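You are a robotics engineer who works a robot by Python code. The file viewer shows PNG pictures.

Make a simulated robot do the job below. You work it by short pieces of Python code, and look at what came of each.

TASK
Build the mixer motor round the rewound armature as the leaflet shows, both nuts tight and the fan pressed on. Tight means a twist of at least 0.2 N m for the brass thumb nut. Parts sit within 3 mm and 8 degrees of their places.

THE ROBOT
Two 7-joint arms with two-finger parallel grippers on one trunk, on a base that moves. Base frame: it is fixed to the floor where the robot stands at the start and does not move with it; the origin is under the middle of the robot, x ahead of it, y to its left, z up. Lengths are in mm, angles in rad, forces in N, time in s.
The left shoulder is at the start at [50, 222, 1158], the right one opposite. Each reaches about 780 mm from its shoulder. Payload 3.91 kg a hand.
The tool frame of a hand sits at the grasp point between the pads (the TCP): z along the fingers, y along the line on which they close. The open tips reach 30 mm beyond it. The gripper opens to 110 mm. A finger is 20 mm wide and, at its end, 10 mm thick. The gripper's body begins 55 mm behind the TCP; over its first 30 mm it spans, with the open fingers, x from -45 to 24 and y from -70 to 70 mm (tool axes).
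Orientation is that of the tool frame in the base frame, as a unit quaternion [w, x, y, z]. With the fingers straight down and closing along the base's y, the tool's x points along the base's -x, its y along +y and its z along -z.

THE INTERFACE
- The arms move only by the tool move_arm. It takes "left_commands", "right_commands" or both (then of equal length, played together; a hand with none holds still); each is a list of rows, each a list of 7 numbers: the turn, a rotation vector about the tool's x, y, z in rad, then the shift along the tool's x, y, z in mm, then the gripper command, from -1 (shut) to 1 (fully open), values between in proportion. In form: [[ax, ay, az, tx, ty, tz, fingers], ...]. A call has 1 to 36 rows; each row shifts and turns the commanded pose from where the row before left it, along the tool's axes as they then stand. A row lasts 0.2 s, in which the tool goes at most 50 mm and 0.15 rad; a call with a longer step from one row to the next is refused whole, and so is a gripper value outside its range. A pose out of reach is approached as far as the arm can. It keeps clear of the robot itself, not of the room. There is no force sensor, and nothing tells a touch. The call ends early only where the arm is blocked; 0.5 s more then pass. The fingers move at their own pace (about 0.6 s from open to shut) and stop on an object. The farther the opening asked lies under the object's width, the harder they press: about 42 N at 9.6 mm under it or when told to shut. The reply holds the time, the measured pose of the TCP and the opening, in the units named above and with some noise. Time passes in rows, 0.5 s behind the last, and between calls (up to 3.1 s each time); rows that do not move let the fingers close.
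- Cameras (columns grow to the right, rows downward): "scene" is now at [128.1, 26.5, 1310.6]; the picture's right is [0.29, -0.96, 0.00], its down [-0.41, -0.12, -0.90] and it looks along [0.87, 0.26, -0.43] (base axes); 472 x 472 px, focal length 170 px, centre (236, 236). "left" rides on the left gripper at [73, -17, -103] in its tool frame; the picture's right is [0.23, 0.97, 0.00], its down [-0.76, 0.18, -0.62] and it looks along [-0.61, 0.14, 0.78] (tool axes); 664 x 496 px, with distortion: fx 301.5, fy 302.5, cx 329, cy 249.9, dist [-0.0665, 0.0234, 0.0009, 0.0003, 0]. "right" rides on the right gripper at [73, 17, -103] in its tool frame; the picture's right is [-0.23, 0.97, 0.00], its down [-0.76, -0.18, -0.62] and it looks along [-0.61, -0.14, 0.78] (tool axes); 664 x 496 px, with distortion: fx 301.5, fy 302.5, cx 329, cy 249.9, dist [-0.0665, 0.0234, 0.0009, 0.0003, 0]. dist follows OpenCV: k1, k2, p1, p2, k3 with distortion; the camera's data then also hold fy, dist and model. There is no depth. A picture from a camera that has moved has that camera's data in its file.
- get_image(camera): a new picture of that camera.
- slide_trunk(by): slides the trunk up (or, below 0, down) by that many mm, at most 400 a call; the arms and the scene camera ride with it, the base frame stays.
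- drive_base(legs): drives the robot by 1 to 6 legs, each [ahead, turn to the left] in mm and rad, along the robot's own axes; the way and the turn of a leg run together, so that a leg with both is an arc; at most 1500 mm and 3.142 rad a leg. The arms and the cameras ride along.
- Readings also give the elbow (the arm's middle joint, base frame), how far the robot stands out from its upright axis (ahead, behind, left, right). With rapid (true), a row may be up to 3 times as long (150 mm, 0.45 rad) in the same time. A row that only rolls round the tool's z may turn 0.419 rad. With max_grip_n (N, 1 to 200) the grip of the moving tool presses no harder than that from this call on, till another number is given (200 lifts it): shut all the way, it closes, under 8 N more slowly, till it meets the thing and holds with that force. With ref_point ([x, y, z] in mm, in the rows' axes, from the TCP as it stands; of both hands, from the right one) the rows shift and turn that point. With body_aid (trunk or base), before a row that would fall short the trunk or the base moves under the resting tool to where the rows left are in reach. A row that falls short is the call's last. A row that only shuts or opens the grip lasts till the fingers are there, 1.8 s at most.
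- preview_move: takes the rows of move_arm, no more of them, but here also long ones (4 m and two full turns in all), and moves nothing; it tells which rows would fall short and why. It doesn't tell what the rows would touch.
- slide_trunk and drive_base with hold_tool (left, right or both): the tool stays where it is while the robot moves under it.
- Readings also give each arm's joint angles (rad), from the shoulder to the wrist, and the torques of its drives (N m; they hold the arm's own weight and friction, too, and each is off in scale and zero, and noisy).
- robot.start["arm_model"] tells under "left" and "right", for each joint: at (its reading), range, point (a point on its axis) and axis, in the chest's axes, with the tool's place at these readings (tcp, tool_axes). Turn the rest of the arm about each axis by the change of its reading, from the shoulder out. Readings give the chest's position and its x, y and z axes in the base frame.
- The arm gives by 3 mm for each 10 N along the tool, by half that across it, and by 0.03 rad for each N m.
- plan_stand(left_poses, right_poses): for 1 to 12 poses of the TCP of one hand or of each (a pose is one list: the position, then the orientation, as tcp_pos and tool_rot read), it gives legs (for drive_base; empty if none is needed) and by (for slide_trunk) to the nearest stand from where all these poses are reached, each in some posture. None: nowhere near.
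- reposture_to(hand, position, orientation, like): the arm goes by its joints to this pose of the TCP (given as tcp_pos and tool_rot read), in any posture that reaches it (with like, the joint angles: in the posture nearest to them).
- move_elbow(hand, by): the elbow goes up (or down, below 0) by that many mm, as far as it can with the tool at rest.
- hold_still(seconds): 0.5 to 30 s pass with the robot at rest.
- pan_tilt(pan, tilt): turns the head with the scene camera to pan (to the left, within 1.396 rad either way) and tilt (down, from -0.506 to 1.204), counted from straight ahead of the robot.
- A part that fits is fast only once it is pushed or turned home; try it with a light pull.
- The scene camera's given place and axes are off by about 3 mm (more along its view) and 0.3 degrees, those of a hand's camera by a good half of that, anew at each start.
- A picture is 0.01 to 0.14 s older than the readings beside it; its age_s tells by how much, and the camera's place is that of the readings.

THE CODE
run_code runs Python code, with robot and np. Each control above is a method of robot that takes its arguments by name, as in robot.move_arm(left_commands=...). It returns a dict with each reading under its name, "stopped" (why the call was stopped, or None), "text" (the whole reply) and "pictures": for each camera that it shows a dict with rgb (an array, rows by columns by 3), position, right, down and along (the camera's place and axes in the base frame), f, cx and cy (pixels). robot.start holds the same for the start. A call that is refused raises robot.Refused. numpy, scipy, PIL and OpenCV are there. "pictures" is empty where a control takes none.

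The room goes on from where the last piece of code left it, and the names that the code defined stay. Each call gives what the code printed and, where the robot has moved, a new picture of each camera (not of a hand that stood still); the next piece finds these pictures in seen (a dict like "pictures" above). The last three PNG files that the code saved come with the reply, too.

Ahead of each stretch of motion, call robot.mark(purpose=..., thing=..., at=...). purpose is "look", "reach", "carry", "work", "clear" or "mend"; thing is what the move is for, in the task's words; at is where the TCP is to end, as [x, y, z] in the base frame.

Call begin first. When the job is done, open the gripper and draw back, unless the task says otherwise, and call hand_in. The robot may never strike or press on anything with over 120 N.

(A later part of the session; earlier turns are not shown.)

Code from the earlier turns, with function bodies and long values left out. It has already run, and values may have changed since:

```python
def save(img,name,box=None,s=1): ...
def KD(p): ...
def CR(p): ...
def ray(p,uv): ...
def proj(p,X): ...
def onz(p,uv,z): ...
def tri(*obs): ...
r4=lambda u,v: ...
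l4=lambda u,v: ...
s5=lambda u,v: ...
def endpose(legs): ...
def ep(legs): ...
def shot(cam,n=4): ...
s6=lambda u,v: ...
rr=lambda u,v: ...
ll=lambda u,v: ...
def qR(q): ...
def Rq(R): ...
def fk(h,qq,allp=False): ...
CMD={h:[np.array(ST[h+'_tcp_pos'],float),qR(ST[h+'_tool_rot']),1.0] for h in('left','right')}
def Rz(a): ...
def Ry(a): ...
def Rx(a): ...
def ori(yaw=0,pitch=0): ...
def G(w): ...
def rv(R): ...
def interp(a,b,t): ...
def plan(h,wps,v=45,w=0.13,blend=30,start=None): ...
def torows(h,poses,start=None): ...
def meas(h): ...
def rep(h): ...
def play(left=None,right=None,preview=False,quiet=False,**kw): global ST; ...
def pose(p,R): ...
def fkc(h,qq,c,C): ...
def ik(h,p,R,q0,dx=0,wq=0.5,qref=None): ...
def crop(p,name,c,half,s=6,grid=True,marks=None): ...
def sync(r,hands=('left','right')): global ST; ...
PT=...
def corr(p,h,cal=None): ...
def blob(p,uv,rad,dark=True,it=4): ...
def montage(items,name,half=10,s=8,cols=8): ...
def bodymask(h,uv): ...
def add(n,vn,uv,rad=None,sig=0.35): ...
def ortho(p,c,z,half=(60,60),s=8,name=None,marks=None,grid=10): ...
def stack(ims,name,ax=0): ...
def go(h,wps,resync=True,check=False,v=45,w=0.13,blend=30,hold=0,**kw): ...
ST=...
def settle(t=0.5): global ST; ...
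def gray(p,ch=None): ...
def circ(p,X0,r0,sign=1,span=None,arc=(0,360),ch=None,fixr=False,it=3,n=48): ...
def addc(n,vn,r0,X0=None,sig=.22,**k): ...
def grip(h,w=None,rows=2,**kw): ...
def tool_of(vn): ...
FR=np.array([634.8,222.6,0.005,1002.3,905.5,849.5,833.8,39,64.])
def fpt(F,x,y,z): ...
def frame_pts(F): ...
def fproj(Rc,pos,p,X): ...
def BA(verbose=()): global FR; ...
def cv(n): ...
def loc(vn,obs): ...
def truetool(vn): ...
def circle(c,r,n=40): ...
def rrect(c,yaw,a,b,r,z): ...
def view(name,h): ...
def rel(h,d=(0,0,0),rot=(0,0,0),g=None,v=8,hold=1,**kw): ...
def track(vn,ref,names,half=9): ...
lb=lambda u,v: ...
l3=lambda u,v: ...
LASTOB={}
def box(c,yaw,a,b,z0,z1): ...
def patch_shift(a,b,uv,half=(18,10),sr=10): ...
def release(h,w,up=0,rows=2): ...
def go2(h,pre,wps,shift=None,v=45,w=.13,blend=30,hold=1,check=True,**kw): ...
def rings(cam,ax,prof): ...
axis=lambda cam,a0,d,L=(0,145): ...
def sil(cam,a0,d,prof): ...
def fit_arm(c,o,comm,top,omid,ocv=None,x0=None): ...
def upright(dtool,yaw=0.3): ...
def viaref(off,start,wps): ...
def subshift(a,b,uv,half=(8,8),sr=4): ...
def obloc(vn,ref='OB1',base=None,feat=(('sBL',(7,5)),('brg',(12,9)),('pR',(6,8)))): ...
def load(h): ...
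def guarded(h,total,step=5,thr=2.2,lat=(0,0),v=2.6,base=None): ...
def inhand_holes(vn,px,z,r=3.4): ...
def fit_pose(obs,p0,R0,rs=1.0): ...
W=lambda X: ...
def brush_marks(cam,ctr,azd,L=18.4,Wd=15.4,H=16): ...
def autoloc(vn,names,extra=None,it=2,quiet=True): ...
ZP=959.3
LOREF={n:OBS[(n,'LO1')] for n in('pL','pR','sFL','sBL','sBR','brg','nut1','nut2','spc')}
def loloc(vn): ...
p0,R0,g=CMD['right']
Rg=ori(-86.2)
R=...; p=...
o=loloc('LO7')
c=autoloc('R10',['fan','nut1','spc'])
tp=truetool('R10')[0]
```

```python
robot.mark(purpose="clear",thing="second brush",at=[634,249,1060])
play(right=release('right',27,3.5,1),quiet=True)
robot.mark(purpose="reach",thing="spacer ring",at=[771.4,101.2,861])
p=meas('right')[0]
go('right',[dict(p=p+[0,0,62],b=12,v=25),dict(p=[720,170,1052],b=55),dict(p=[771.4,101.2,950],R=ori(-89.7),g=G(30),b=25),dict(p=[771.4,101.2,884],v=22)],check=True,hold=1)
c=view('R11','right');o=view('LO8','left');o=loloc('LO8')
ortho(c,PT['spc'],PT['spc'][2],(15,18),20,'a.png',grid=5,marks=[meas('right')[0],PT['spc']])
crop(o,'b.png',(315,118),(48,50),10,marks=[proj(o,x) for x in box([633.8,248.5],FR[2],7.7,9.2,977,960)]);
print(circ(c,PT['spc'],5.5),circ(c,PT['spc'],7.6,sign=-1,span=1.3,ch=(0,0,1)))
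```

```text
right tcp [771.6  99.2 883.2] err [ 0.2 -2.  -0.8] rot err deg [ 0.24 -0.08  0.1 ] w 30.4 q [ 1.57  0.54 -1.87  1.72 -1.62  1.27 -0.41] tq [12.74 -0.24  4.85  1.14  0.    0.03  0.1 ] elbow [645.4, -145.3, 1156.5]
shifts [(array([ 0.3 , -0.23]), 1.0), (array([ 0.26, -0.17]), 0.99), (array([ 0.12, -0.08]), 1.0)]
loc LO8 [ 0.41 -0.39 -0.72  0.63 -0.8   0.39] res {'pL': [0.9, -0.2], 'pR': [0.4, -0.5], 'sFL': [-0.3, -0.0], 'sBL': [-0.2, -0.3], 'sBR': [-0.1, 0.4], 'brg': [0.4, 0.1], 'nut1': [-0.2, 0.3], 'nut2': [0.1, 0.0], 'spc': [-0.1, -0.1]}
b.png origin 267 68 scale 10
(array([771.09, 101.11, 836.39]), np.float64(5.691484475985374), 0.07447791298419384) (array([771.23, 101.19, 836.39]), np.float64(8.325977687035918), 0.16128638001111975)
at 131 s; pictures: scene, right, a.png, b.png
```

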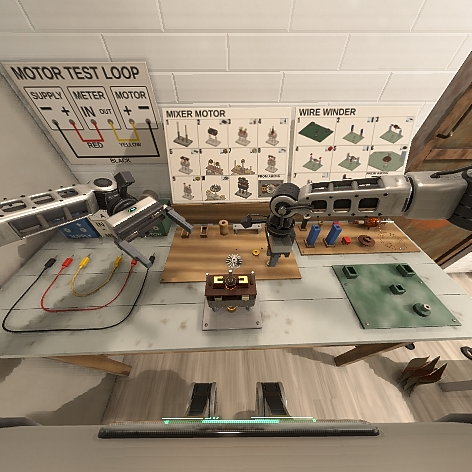

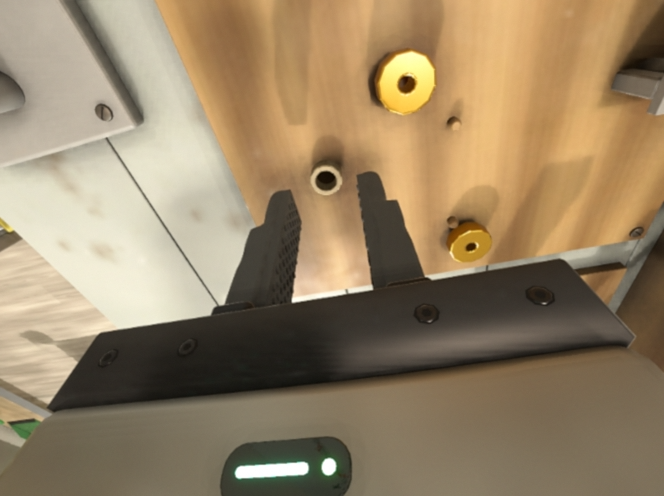

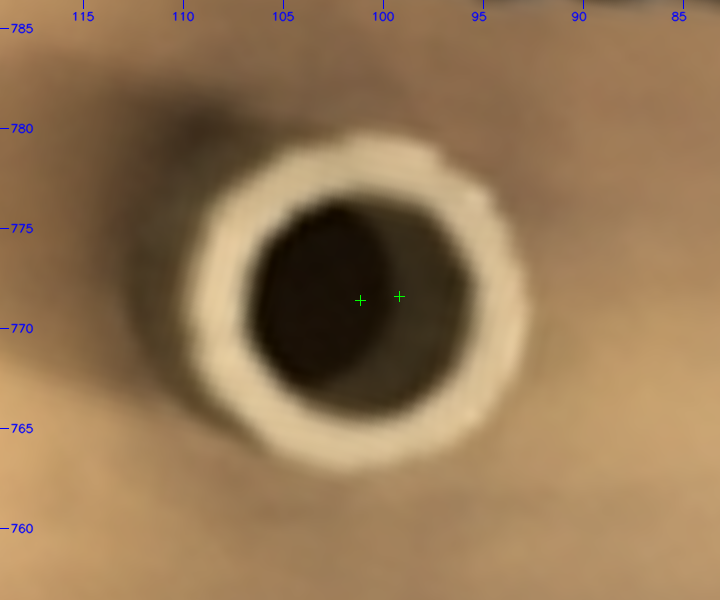

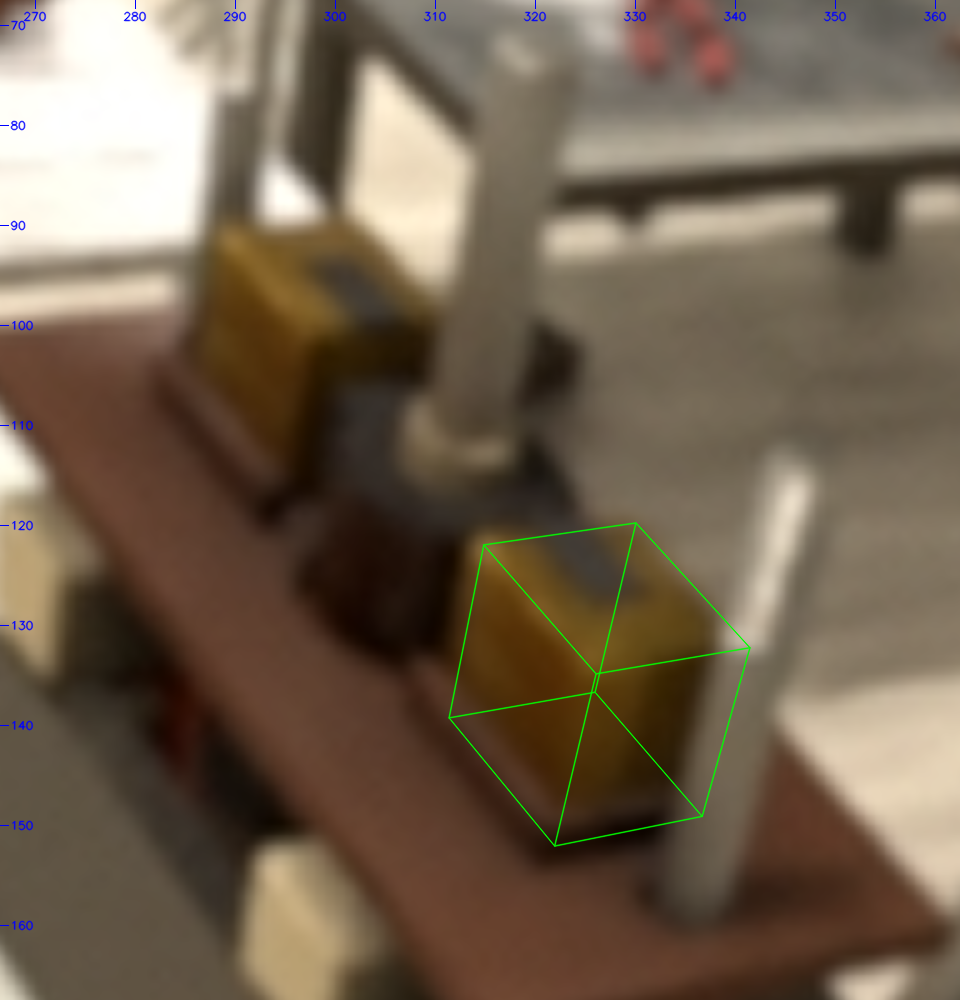

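```python
tp,R=truetool('R11');Rg=ori(-89.7)
rel('right',np.array([771.15,101.15,860.6])-tp,-np.degrees(rv(R@Rg.T)),v=11,hold=0,g=G(26),quiet=True)
grip('right',rows=2)
c=view('R12','right')
if 15<ST['right_width']<18:
    robot.mark(purpose="carry",thing="spacer ring",at=[634.8,223.6,1006])
    p=meas('right')[0]
    go('right',[dict(p=p+[0,0,50],v=25,b=25),dict(p=[720,175,1058],b=50),dict(p=[634.8,223.6,1064],R=ori(-89.7),b=12),dict(p=[634.8,223.6,1048],v=12)],check=True,hold=2)
    c=view('R13','right');o=view('LO9','left');o=loloc('LO9');c=autoloc('R13',['fan','nut1','nut2']);tp,R=truetool('R13');print(tp,np.degrees(rv(R@ori(-89.7).T)))
    crop(o,'b.png',(318,75),(40,50),10);crop(c,'a.png',(322,150),(60,85),7)
```

```text
right tcp [772.4 103.  861.3] err [ 1.45 -0.15 -0.1 ] rot err deg [ 0.07  0.09 -0.02] w 15.4 q [ 1.53  0.51 -1.88  1.68 -1.64  1.25 -0.41] tq [13.71  0.06  4.71  0.87  0.1   0.15 -0.01] elbow [649.2, -139.5, 1140.8]
right tcp [ 633.8  222.5 1048.5] err [-1.  -1.1  0.5] rot err deg [ 0.24 -0.08  0.02] w 15.4 q [ 1.9   0.25 -1.59  2.01 -1.25  1.49  0.14] tq [10.89  1.28  4.62 -1.08  0.11  0.15 -0.01] elbow [658.1, -62.8, 1253.2]
shifts [(array([ 0.37, -0.21]), 0.99), (array([ 0.26, -0.17]), 0.99), (array([ 0.03, -0.17]), 0.98)]
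loc LO9 [ 0.41 -0.39 -0.71  0.61 -0.69  0.31] res {'pL': [0.9, -0.2], 'pR': [0.4, -0.5], 'sFL': [-0.3, -0.0], 'sBL': [-0.2, -0.3], 'sBR': [-0.1, 0.4], 'brg': [0.4, 0.1], 'nut1': [-0.2, 0.3], 'nut2': [0.1, 0.0], 'spc': [-0.1, -0.1]}
loc R13 [ 0.09  0.22  0.13 -0.46 -0.39  0.73] res {'fan': [0.1, 0.0], 'nut1': [-0.0, -0.0], 'nut2': [-0.2, 0.1]}
[ 633.77  222.2  1048.57] [ 0.15 -0.06 -0.  ]
b.png origin 278 25 scale 10
a.png origin 262 65 scale 7
at 135 s; pictures: scene, right, b.png, a.png
```

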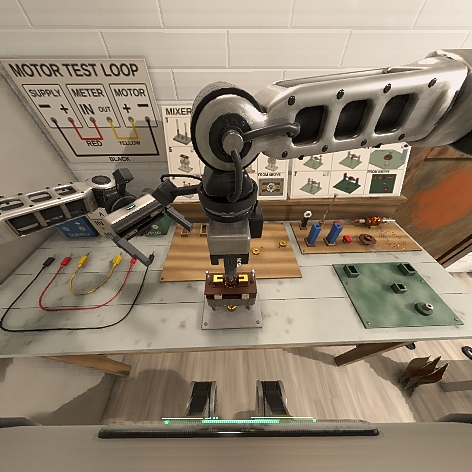

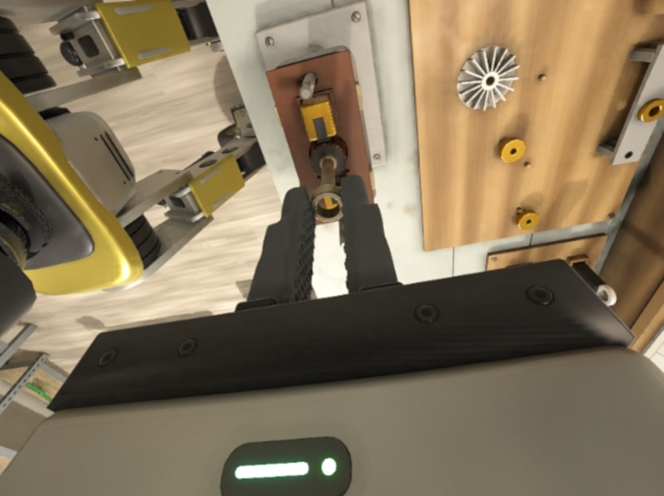

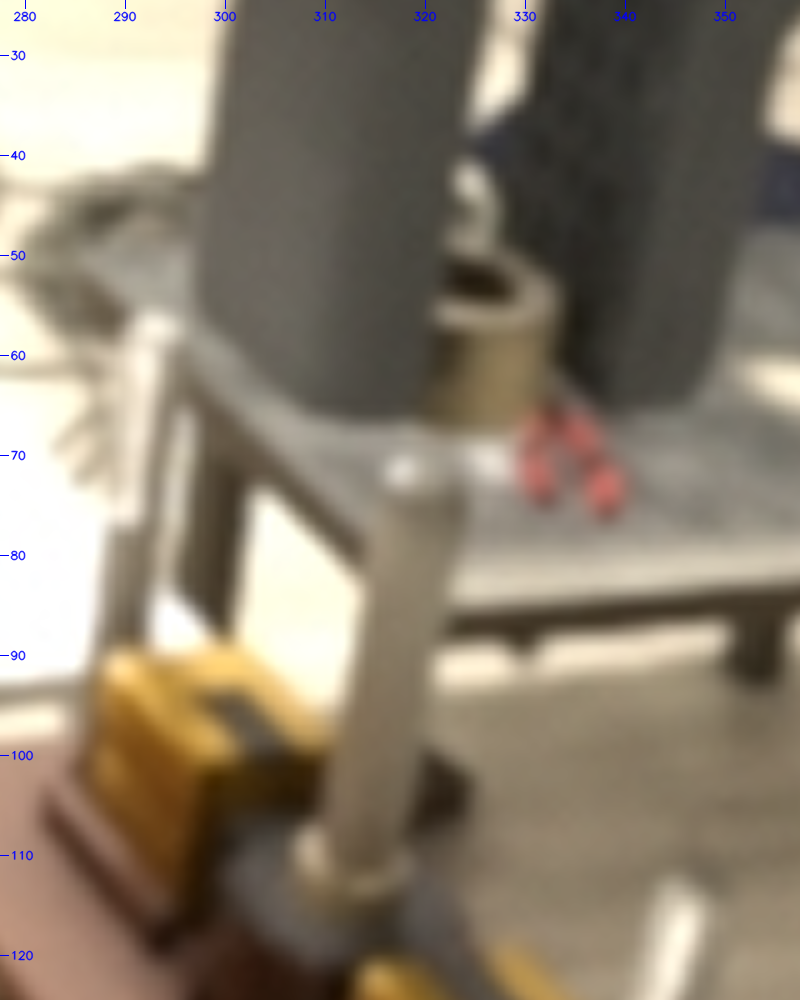

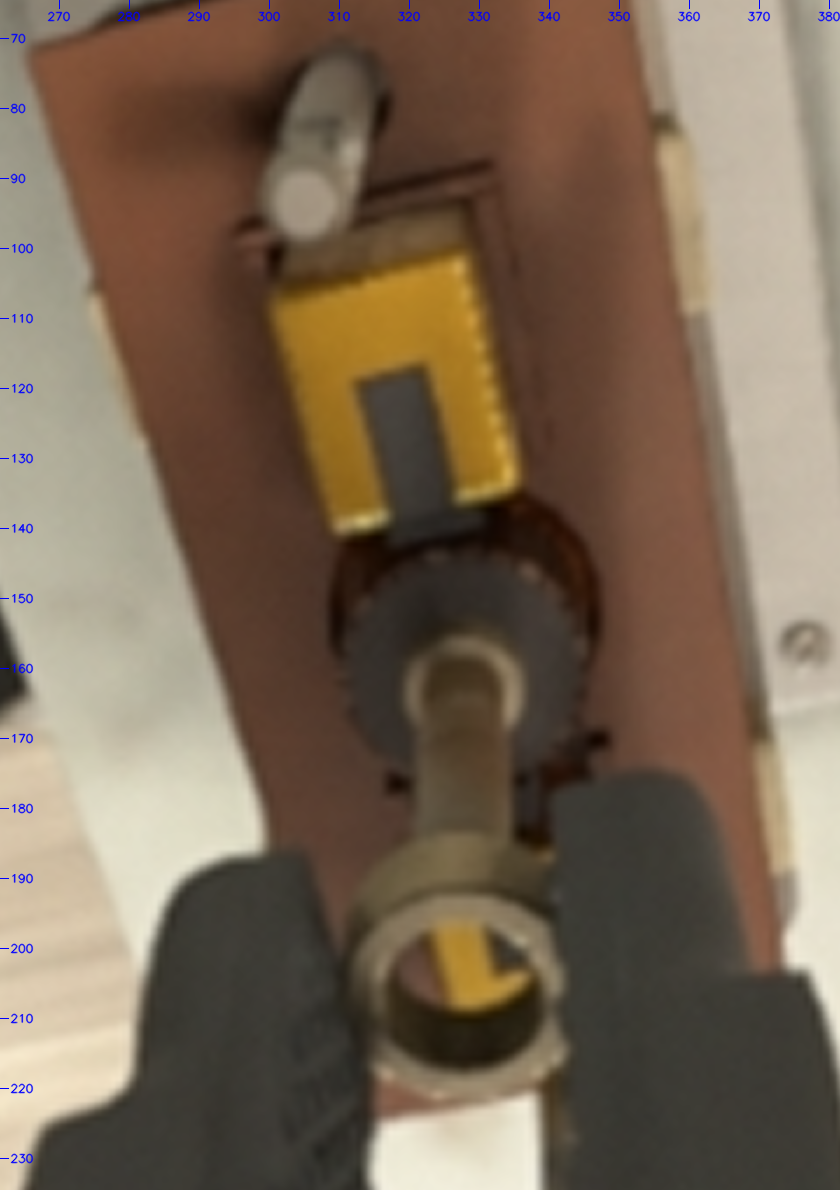

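```python
autoloc('R12',['nut1','nut2']);t12=truetool('R12')[0];hz=t12[2]-PT['spc'][2];print('ring top below tcp',hz,t12)
c=loc('R13',{**LASTOB['R13'],'pL':(np.array([304.9,93.6]),.4)});tp,R=truetool('R13')
ring=circ(c,onz(c,(327.8,206.8),tp[2]-hz),5.7,sign=0,span=1);ring2=circ(c,onz(c,(327.6,206.8),tp[2]-hz),8.3,sign=0,span=.9,arc=(-160,-20));print('ring',ring,ring2,'tcp',tp)
col=tri((c,(327.9,163.4)),(o,(312.4,110.8)));print('collar',col)
print(circ(c,col[0],5.1,sign=-1,span=1,arc=(-20,200)),circ(c,[*col[0][:2],973.4],10.5,sign=0,span=1.2,arc=(20,160)))
ortho(c,[634.8,225],col[0][2],(16,22),20,'a.png',grid=5,marks=[circle(col[0],5.1),FR]);
```

```text
loc R12 [-0.73  0.6  -1.09 -1.4  -0.14  0.78] res {'nut1': [-0.1, -0.3], 'nut2': [0.1, 0.6]}
ring top below tcp 26.238576929241162 [771.69 103.23 862.63]
loc R13 [ 0.74 -0.22  0.39 -1.02 -1.45  0.94] res {'fan': [-0.1, 0.0], 'nut1': [-0.0, 0.0], 'nut2': [-0.1, 0.2], 'pL': [0.2, -0.1]}
ring (array([ 633.86,  219.49, 1021.89]), np.float64(5.799202123382761), 0.25658982949213355) (array([ 633.55,  218.43, 1021.89]), np.float64(7.814820232730847), 0.3074267896474383) tcp [ 634.31  222.21 1048.13]
collar (array([634.73, 223.16, 976.73]), array([0., 0.]))
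(array([634.62, 223.01, 976.73]), np.float64(5.131606773050038), 0.05909788915095079) (array([634.54, 222.85, 973.4 ]), np.float64(11.666970134194244), 0.3951009893636846)
at 135 s; pictures: a.png
```

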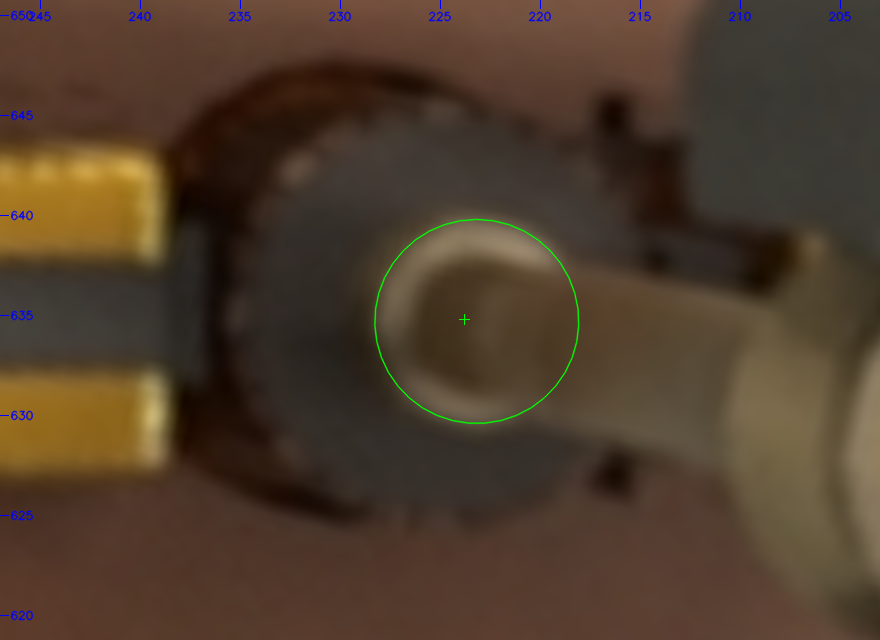

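```python
rg=tri((c,(327.8,206.8)),(o,(324.0,53.0)));print('ring',rg,'below tcp',tp[2]-rg[0][2])
dxy=np.array([634.65,223.1])-(rg[0][:2]+ring[0][:2])/2;print(dxy)
p0=CMD['right'][0].copy()
go('right',[dict(p=p0+[*dxy,-3.5],v=3,b=1),dict(p=p0+[*dxy,-14],v=5,b=1),dict(p=p0+[*dxy,-34],v=9)],resync=False,hold=1)
c=view('R14','right');o=view('LO10','left');o=loloc('LO10');c=autoloc('R14',['fan','nut1','nut2']);tp,R=truetool('R14');print(tp,load('right'))
crop(o,'b.png',(315,100),(35,35),12);crop(c,'a.png',(326,195),(35,35),14);
```

```text
ring (array([ 633.85,  221.62, 1023.96]), array([0.67, 0.67])) below tcp 24.166993124346163
[0.79 2.55]
right tcp [ 634.1  225.5 1012.6] err [-1.49 -0.65 -1.4 ] rot err deg [ 0.08 -0.08  0.02] w 15.4 q [ 1.86  0.24 -1.66  2.03 -1.33  1.43  0.16] tq [11.72  1.27  4.87 -0.74  0.16  0.19 -0.02] elbow [662.5, -57.8, 1236.8]
shifts [(array([ 0.39, -0.19]), 0.99), (array([ 0.29, -0.07]), 1.0), (array([ 0.06, -0.09]), 0.99)]
loc LO10 [ 0.4  -0.38 -0.57  0.62 -0.64  0.29] res {'pL': [0.9, -0.2], 'pR': [0.4, -0.5], 'sFL': [-0.3, -0.1], 'sBL': [-0.2, -0.3], 'sBR': [-0.1, 0.4], 'brg': [0.3, 0.1], 'nut1': [-0.2, 0.3], 'nut2': [0.1, 0.0], 'spc': [-0.1, -0.1]}
loc R14 [ 0.22  0.67 -0.29 -1.58  0.55  2.05] res {'fan': [-0.0, -0.0], 'nut1': [0.1, 0.0], 'nut2': [-0.1, 0.1]}
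[ 634.28  224.94 1013.35] 16.59
b.png origin 280 65 scale 12
a.png origin 291 160 scale 14
at 137 s; pictures: scene, right, b.png, a.png
```

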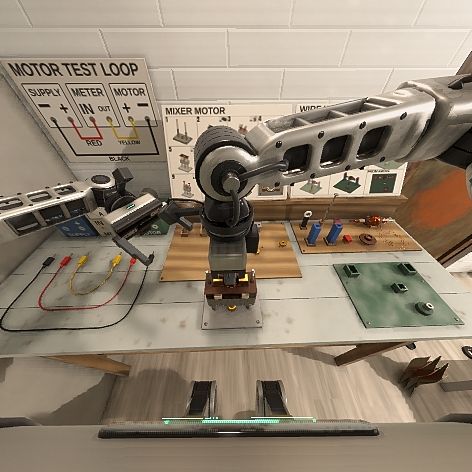

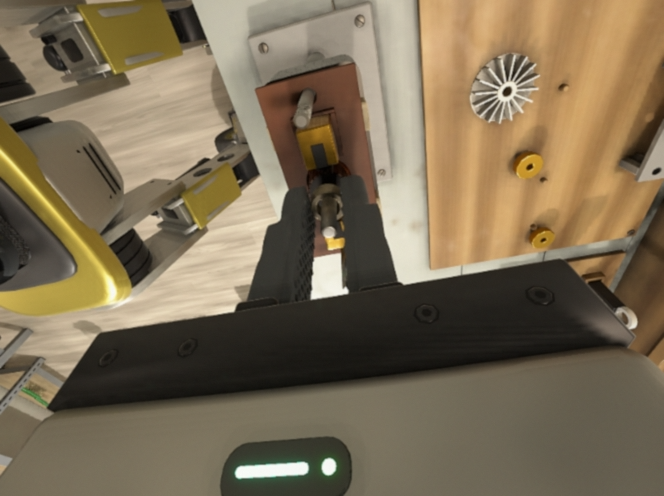

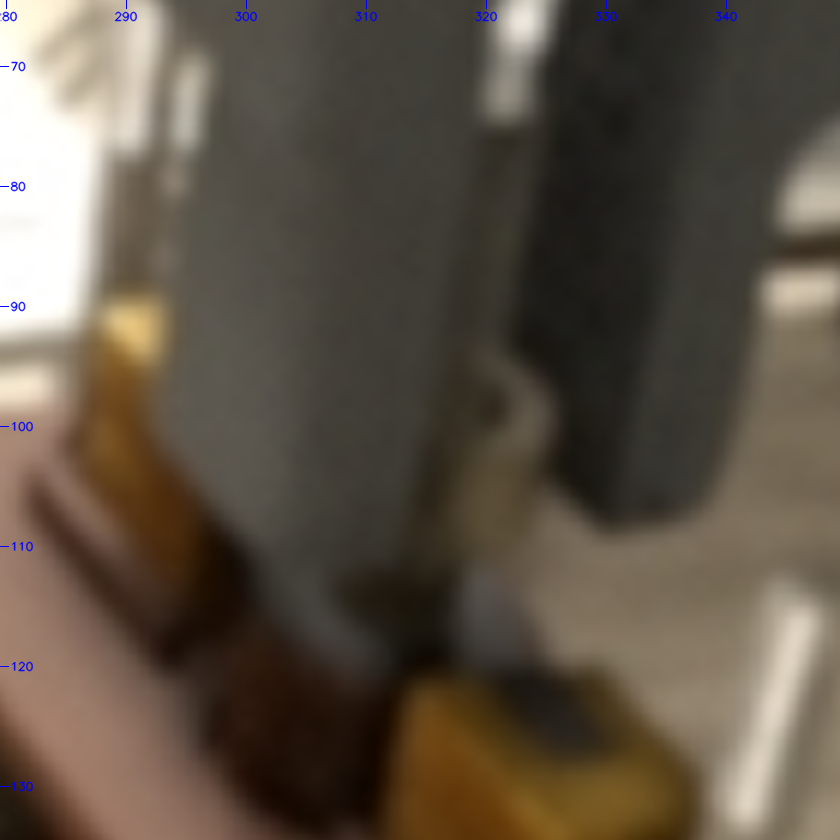

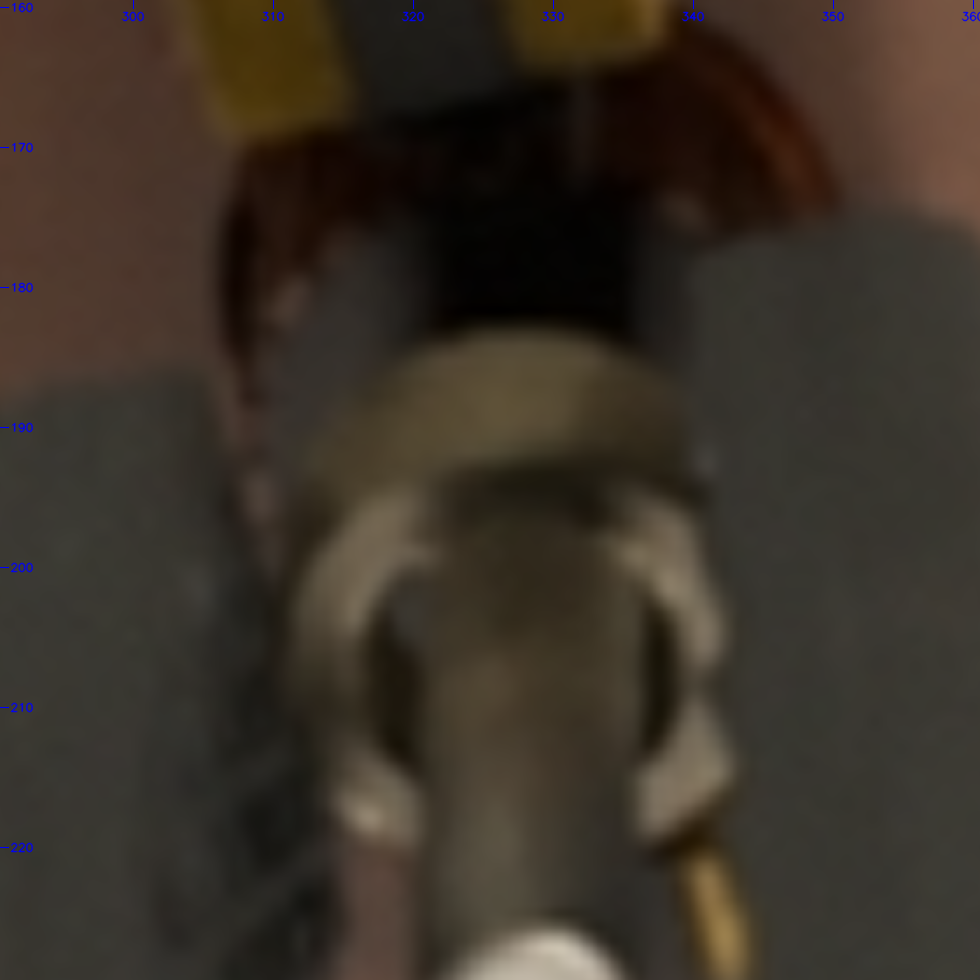

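```python
st_=circ(c,onz(c,(329.6,232),1009),2.7,sign=-1,span=1);print('shaft top',st_,'ring',onz(c,(327.7,206.8),tp[2]-24.5))
rel('right',(0.45,-0.8,-2),v=2,hold=0,quiet=True)
ok=guarded('right',9,step=3,v=1.5)
c=view('R15','right');o=view('LO11','left');o=loloc('LO11');c=autoloc('R15',['fan','nut1','nut2']);tp,R=truetool('R15');print(tp,load('right'))
crop(o,'b.png',(315,105),(35,35),12,marks=[proj(o,circle([634.65,223.1,z],8.3)) for z in(973.4,982)]);
```

```text
shaft top (array([ 634.61,  222.89, 1009.  ]), np.float64(2.8417815654087124), 0.21516561978223583) ring [634.22 223.61 988.85]
down 3 tcp [ 635.5  225.3 1009.4] lag -0.3 load 14.67 tq [10.5, 0.96, 4.17, 0.01, 0.0, 0.12, 0.01]
down 6 tcp [ 634.5  225.5 1004.3] lag -2.4 load 15.17 tq [10.87, 0.37, 4.3, -0.63, 0.03, 0.1, -0.01]
down 9 tcp [ 634.6  225.6 1004.3] lag 0.6 load 10.98 tq [8.39, -0.41, 2.59, -0.15, -0.1, -0.02, 0.02]
contact
shifts [(array([ 0.31, -0.2 ]), 1.0), (array([ 0.25, -0.12]), 0.99), (array([-0.  , -0.09]), 0.99)]
loc LO11 [ 0.31 -0.39 -0.67  0.62 -0.71  0.23] res {'pL': [0.8, -0.2], 'pR': [0.4, -0.5], 'sFL': [-0.3, -0.0], 'sBL': [-0.3, -0.3], 'sBR': [-0.1, 0.4], 'brg': [0.3, 0.1], 'nut1': [-0.2, 0.3], 'nut2': [0.2, 0.0], 'spc': [-0.1, -0.1]}
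loc R15 [ 0.61  0.61 -0.82 -1.3   2.48  2.19] res {'fan': [0.0, -0.1], 'nut1': [0.1, 0.2], 'nut2': [0.0, 0.3]}
[ 635.48  225.3  1005.41] 10.98
b.png origin 280 70 scale 12
at 140 s; pictures: scene, right, b.png
```

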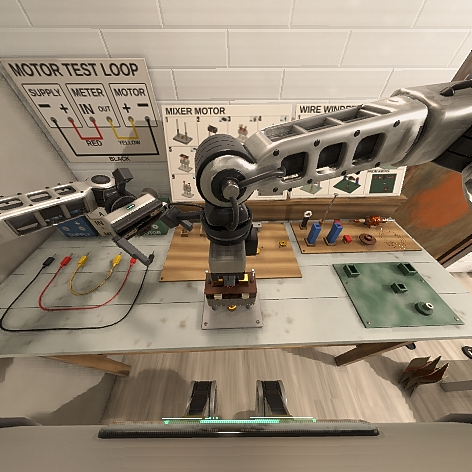

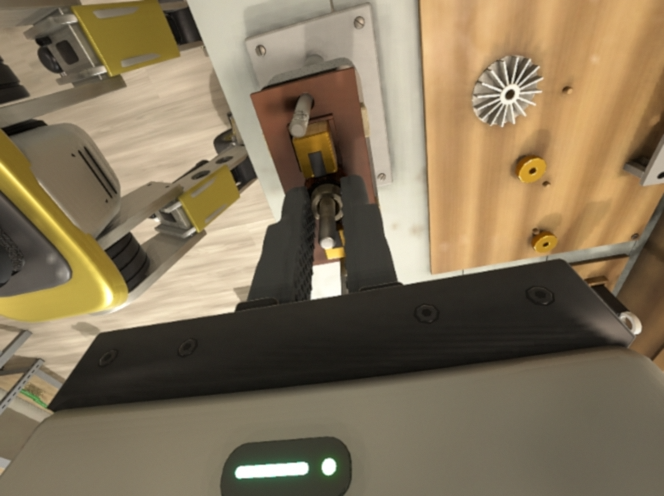

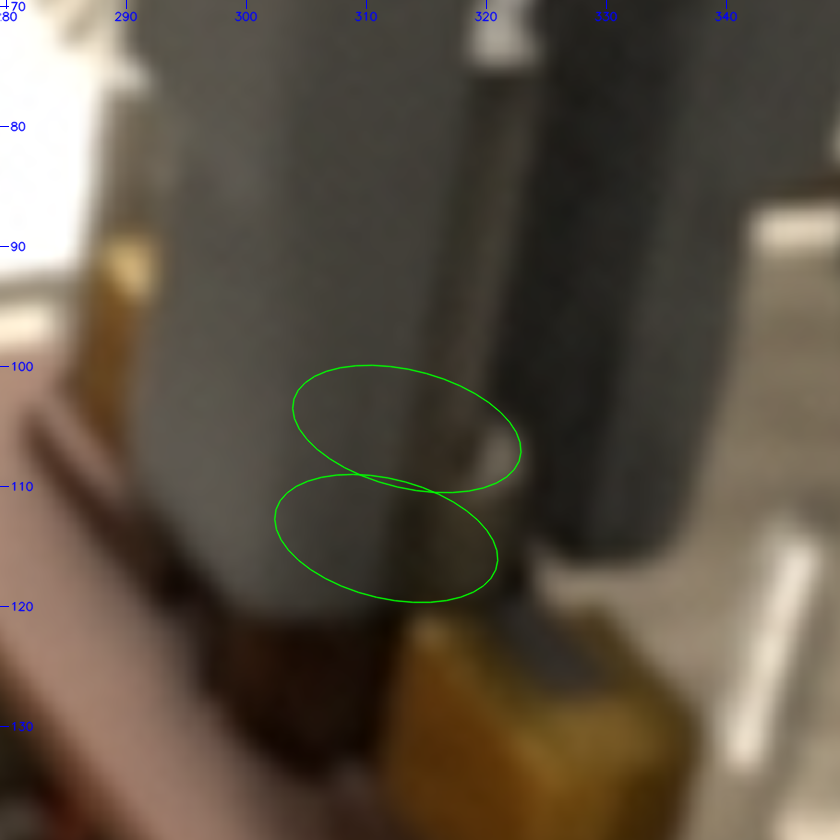

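```python
c2=cv('R2');hA=circ(c2,onz(c2,(455,137),856.2),3.5)[0];hB=onz(c2,(377.3,270),856.2);hB2=onz(cv('R13'),(627.5,155),856.2);print(hA,hB,hB2)
bc=(hA+hB2)/2;dv=hA-hB2;byaw=np.degrees(np.arctan2(-dv[0],dv[1]));print(bc,byaw,np.linalg.norm(dv))
robot.mark(purpose="clear",thing="spacer ring",at=[635,224,1060])
play(right=release('right',28,2.5,1),quiet=True)
p=meas('right')[0]
wps=[dict(p=p+[0,0,58],b=10,v=25),dict(p=[770,190,1052],g=G(42),b=70),dict(p=[bc[0],bc[1],960],R=ori(-90+byaw),b=25),dict(p=[bc[0],bc[1],902],v=22)]
st=[p,meas('right')[1],CMD['right'][2]]
t=robot.preview_move(right_commands=torows('right',plan('right',wps+[dict(p=[bc[0],bc[1],875])],start=st),start=st))['text'];print(t)
if 'every row' in t:
    robot.mark(purpose="reach",thing="bridge",at=[bc[0],bc[1],876])
    go('right',wps,hold=1)
    c=view('R16','right');o=view('LO12','left');o=loloc('LO12')
    ortho(c,bc,856.2,(25,62),10,'a.png',grid=10,marks=[meas('right')[0],hA,hB2])
    crop(o,'b.png',(315,110),(45,45),10,marks=[proj(o,circle([634.65,223.1,z],8.3)) for z in(973.4,982)]);
```

```text
[930.17 206.12 856.2 ] [927.47 118.12 856.2 ] [927.66 117.5  856.2 ]
[928.91 161.81 856.2 ] -1.6216078996060221 88.64974117423894
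every row is in reach
right tcp [928.3 161.9 902.3] err [-0.61  0.09  0.3 ] rot err deg [0.   0.32 0.  ] w 42.2 q [ 1.5  -0.06 -1.76  0.53 -1.45  1.43 -0.98] tq [16.9  -0.66  2.2   0.47 -0.02  0.06  0.08] elbow [678.8, 28.6, 1135.4]
shifts [(array([ 0.33, -0.31]), 0.99), (array([ 0.31, -0.23]), 1.0), (array([ 0.16, -0.18]), 0.99)]
loc LO12 [ 0.39 -0.42 -0.66  0.6  -0.67  0.42] res {'pL': [0.9, -0.3], 'pR': [0.4, -0.5], 'sFL': [-0.3, -0.0], 'sBL': [-0.3, -0.3], 'sBR': [-0.1, 0.4], 'brg': [0.3, 0.1], 'nut1': [-0.2, 0.3], 'nut2': [0.1, 0.0], 'spc': [-0.1, -0.1]}
b.png origin 270 65 scale 10
at 144 s; pictures: scene, right, a.png, b.png
```

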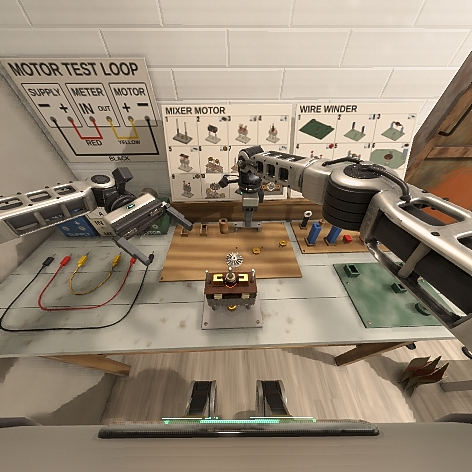

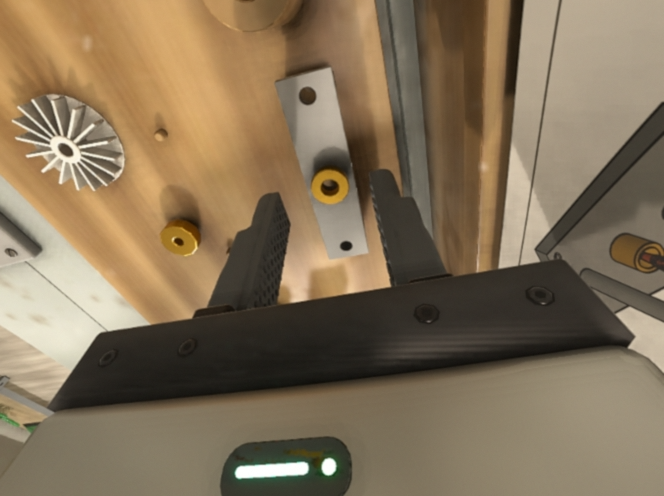

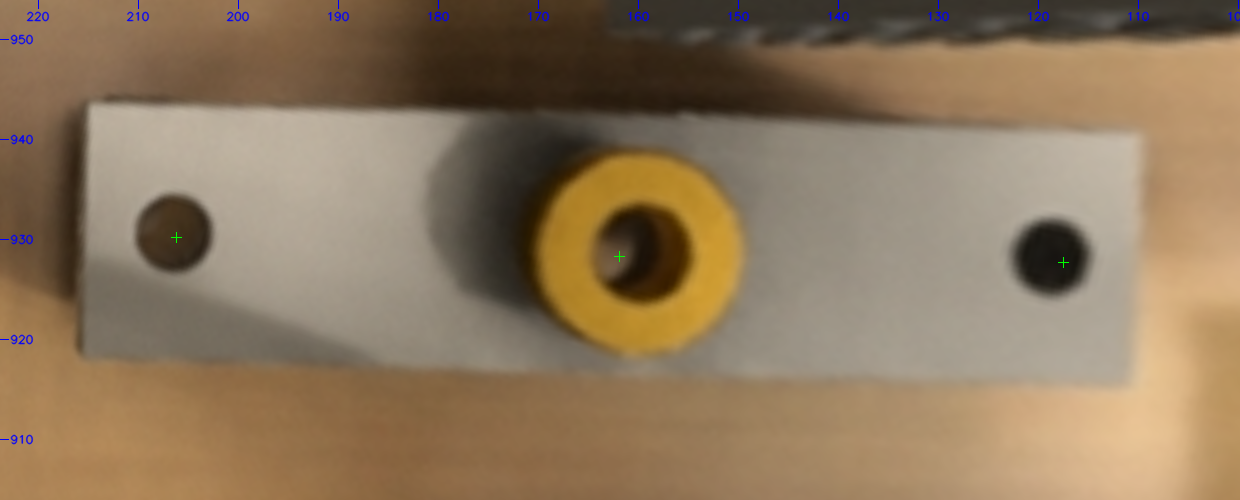

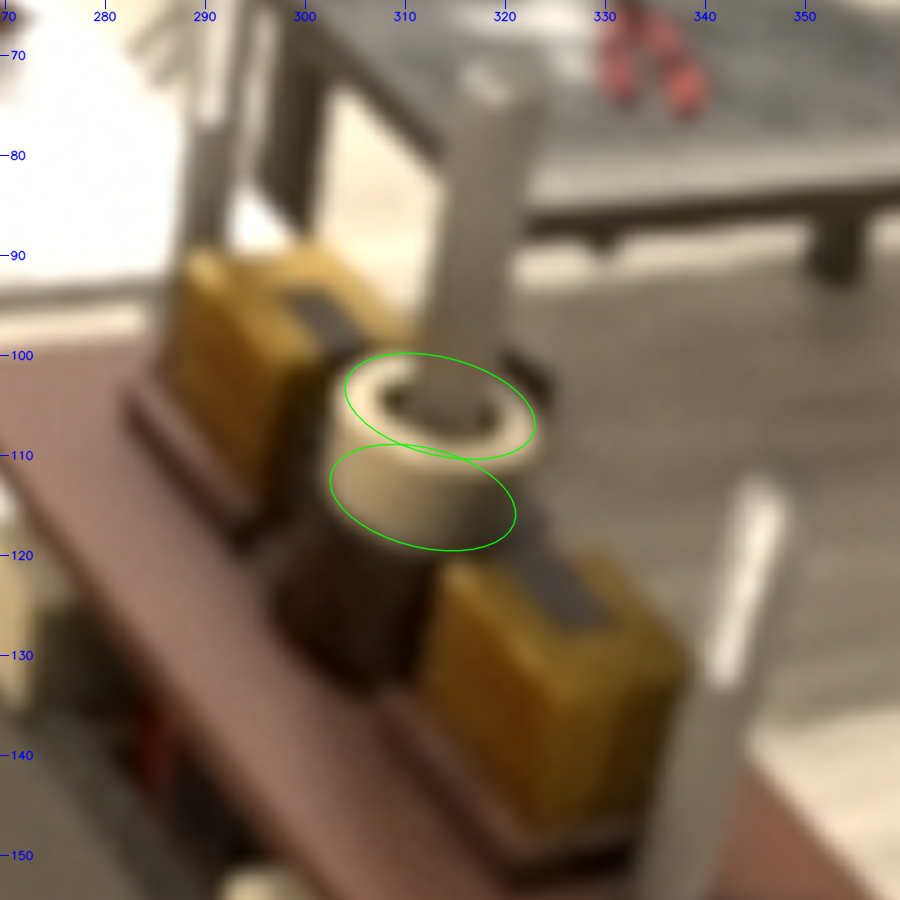

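```python
hA=circ(c,hA,3.8)[0];hB=circ(c,[928.1,118.6,856.2],3.8)[0];bc=(hA+hB)/2;dv=hA-hB;byaw=np.degrees(np.arctan2(-dv[0],dv[1]));print(bc,byaw,np.linalg.norm(dv))
tp,R=truetool('R16');Rg=ori(-90+byaw)
rel('right',np.array([bc[0],bc[1],876.5])-tp,-np.degrees(rv(R@Rg.T)),v=11,hold=0,g=G(36),quiet=True)
grip('right',rows=2)
c=view('R17','right')
HT=inhand_holes('R17',[blob(c,proj(c,hA),12),blob(c,proj(c,hB),8)],856.2,3.8);print(HT);R17=truetool('R17')[1]
if 24<ST['right_width']<27 and abs(HT[0][2]-20.3)<2.5:
    mid=(HT[0]+HT[1])/2;Rt=ori(-89.7);tgt=np.array([FR[0],FR[1],0])-Rt@mid;print(tgt)
    robot.mark(purpose="carry",thing="bridge",at=[tgt[0],tgt[1],1008])
    p=meas('right')[0]
    go('right',[dict(p=p+[-2,0,50],v=25,b=20),dict(p=[790,190,1070],b=70),dict(p=[tgt[0],tgt[1],1076],R=Rt,b=12),dict(p=[tgt[0],tgt[1],1058],v=12)],check=True,hold=2)
    c=view('R18','right');o=view('LO13','left');o=loloc('LO13');c=autoloc('R18',['fan','nut1','nut2'])
    crop(o,'b.png',(325,80),(60,62),8);crop(c,'a.png',(322,160),(75,140),4)
```

```text
[929.36 162.55 856.2 ] -1.566292671239877 87.7711652428913
right tcp [930.  162.6 876.9] err [0.02 0.14 0.7 ] rot err deg [ 0.03  0.13 -0.28] w 25.5 q [ 1.46 -0.09 -1.76  0.46 -1.46  1.38 -1.01] tq [17.1  -0.82  2.22  0.13  0.07  0.16 -0.03] elbow [674.1, 39.6, 1117.9]
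holes [(array([931.42, 207.15, 856.2 ]), np.float64(3.8731531266424177), 0.03966363726650574), (array([928.96, 120.11, 856.2 ]), np.float64(3.706030283297048), 0.054175671900390854)] scale 1.010635462952404 [array([300.29, 110.73]), array([345.29, 273.39])]
[array([44.26, -0.16, 22.05]), array([-43.74,  -0.06,  21.95])]
[634.96 223.51  22.  ]
right tcp [ 633.3  220.8 1058. ] err [-1.66 -2.71  0.  ] rot err deg [0.   0.   0.19] w 25.5 q [ 1.93  0.26 -1.58  2.   -1.22  1.5   0.12] tq [11.44  1.41  4.42 -1.    0.13  0.19 -0.03] elbow [653.8, -65.7, 1262.0]
shifts [(array([ 0.37, -0.23]), 0.99), (array([ 0.26, -0.19]), 0.99), (array([-0.02, -0.2 ]), 0.97)]
loc LO13 [ 0.47 -0.42 -0.76  0.69 -0.73  0.43] res {'pL': [0.9, -0.3], 'pR': [0.5, -0.5], 'sFL': [-0.3, -0.0], 'sBL': [-0.2, -0.3], 'sBR': [-0.1, 0.4], 'brg': [0.4, 0.1], 'nut1': [-0.2, 0.3], 'nut2': [0.1, 0.0], 'spc': [-0.1, -0.1]}
loc R18 [ 0.74  0.34 -0.25 -0.49  2.09  1.35] res {'fan': [0.1, -0.0], 'nut1': [0.0, 0.1], 'nut2': [0.0, -0.1]}
b.png origin 265 18 scale 8
a.png origin 247 20 scale 4
at 148 s; pictures: scene, right, b.png, a.png
```

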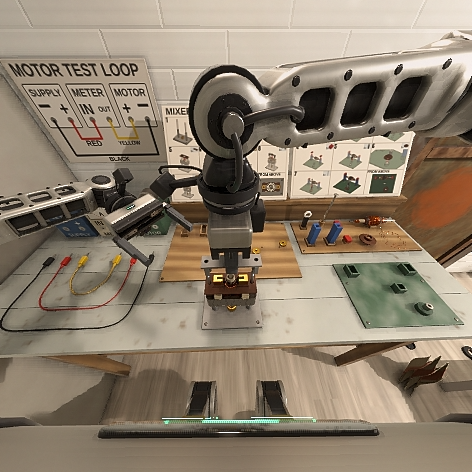

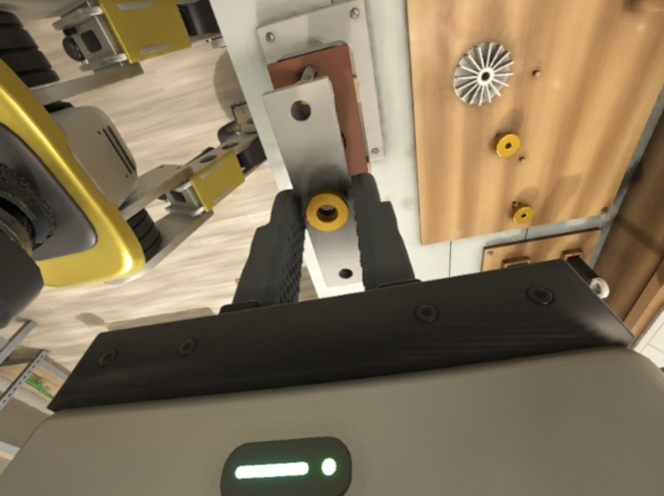

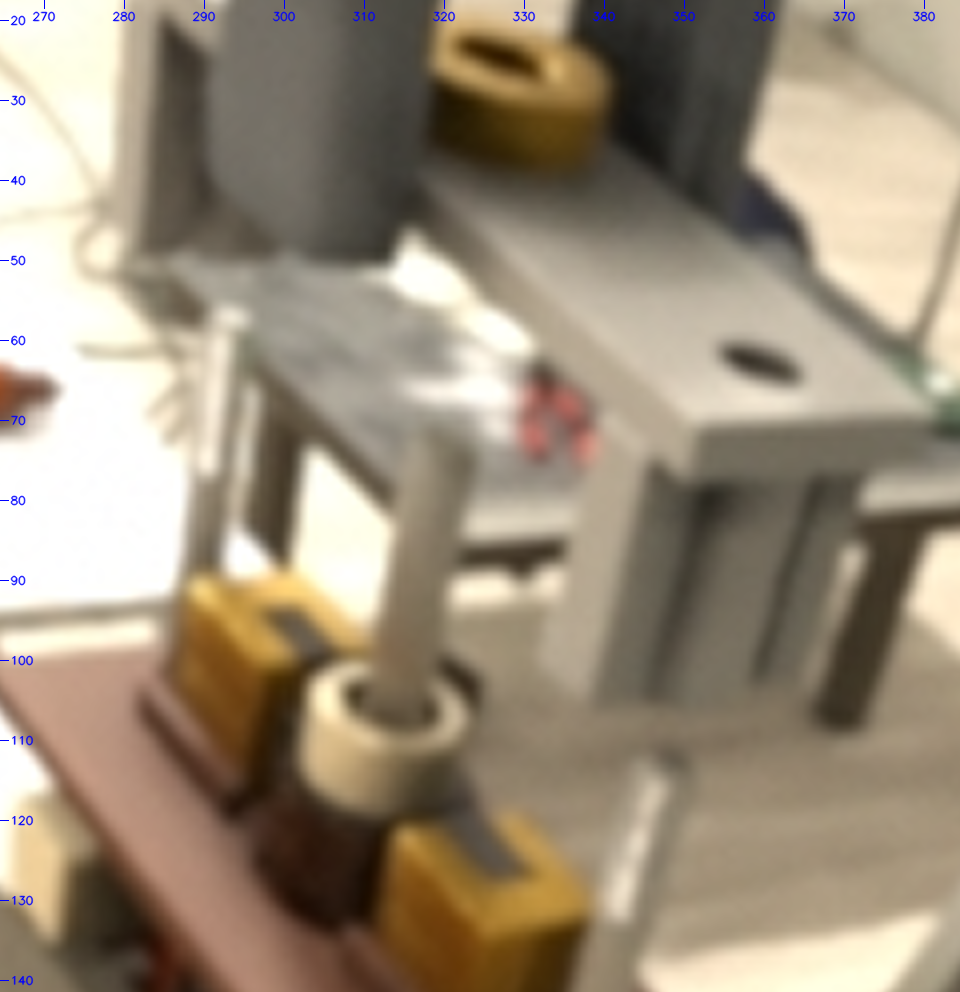

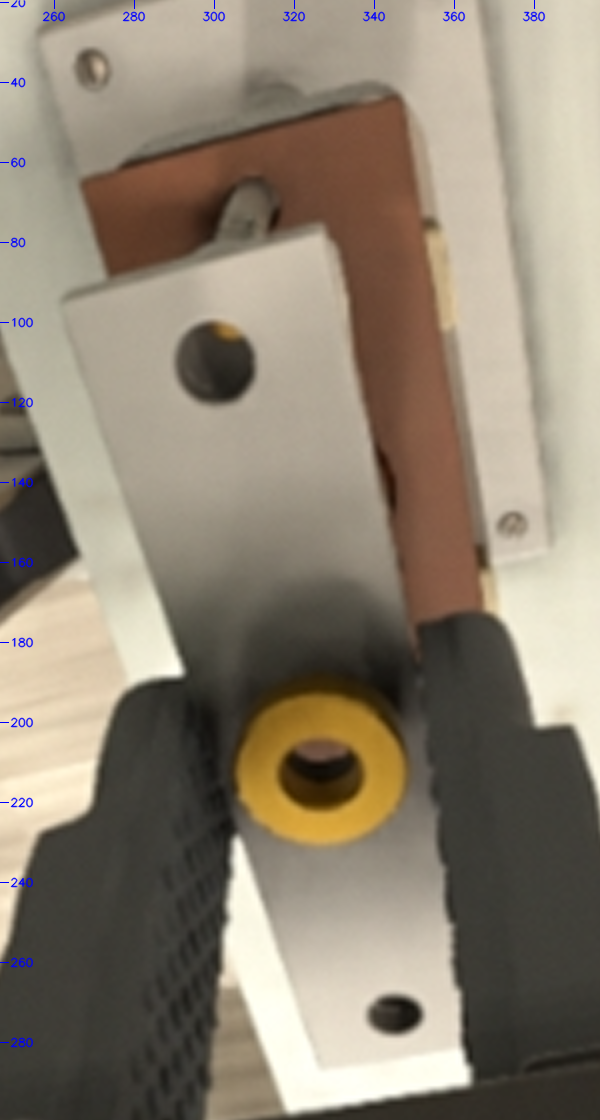

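```python
LOREF['pL']=(np.array([346.8,113.9]),.4);o=loloc('LO13')
print([proj(c,PT[n]) for n in('sFL','sBR','sBL')])
c=loc('R18',{**LASTOB['R18'],'sFL':(np.array([269.5,36.7]),.4),'sBR':(np.array([374.5,150.4]),.4)});tp,R=truetool('R18')
mid=(HT[0]+HT[1])/2;p0=tp+R@mid;Rp0=R@R17.T@Rz(np.radians(byaw));print('by hand',tp,p0,np.degrees(rv(Rp0)))
obs=[(c,(0,44,0),(300.3,110.6)),(c,(0,-44,0),(345.3,273.2)),(o,(0,44,0),(359.7,63.1)),(o,(12.75,53,0),(351.5,70.3)),(o,(0,0,5.5),(327,24.4)),(c,(0,0,5.5),(326.8,212.8))]
pp,Rp=fit_pose(obs,p0,Rp0,.4);print('fit',pp,np.degrees(rv(Rp)),'legs',[pp+Rp@[0,s,-28] for s in(44,-44)],'posts',PT['pL'],PT['pR'])
print('shaft top',tri((cv('R15'),(327.2,243)),(cv('LO12'),(319.3,72.5))))
W=lambda X:pp+np.array(X)@Rp.T
crop(o,'b.png',(325,80),(60,62),8,marks=[proj(o,W(box([0,0],0,12.75,53,0,0)[0])),proj(o,W(circle([0,44,-28],3.8))),proj(o,PT['pL']),proj(o,PT['pR'])]);
```

```text
shifts [(array([ 0.37, -0.23]), 0.99), (array([ 0.26, -0.19]), 0.99), (array([-0.02, -0.2 ]), 0.97)]
loc LO13 [ 0.44 -0.44 -0.77  0.67 -0.67  0.39] res {'pL': [0.3, -0.1], 'pR': [0.5, -0.5], 'sFL': [-0.3, -0.0], 'sBL': [-0.2, -0.3], 'sBR': [-0.1, 0.4], 'brg': [0.4, 0.1], 'nut1': [-0.2, 0.3], 'nut2': [0.1, -0.0], 'spc': [-0.1, -0.1]}
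[array([269.68,  36.83]), array([374.67, 151.18]), array([354.11,  12.73])]
loc R18 [ 0.87  0.36 -0.2  -0.81  2.15  0.86] res {'fan': [0.0, -0.1], 'nut1': [-0.0, 0.0], 'nut2': [-0.1, -0.1], 'sFL': [0.1, -0.1], 'sBR': [0.1, 0.7]}
by hand [ 634.36  220.32 1058.44] [ 634.26  220.51 1036.44] [-0.24  0.19  0.62]
res [ 0.  -0.1  0.   0.3 -0.2 -0.3  0.2 -0.   0.1  0.7  0.1 -0. ]
fit [ 634.3   220.6  1036.56] [-0.32  0.22  0.56] legs [array([ 633.75,  264.44, 1008.32]), array([ 634.62,  176.44, 1008.81])] posts [ 634.61  267.77 1001.2 ] [ 635.08  179.78 1001.2 ]
shaft top (array([ 635.52,  224.16, 1010.01]), array([0.26, 0.26]))
b.png origin 265 18 scale 8
at 148 s; pictures: b.png
```

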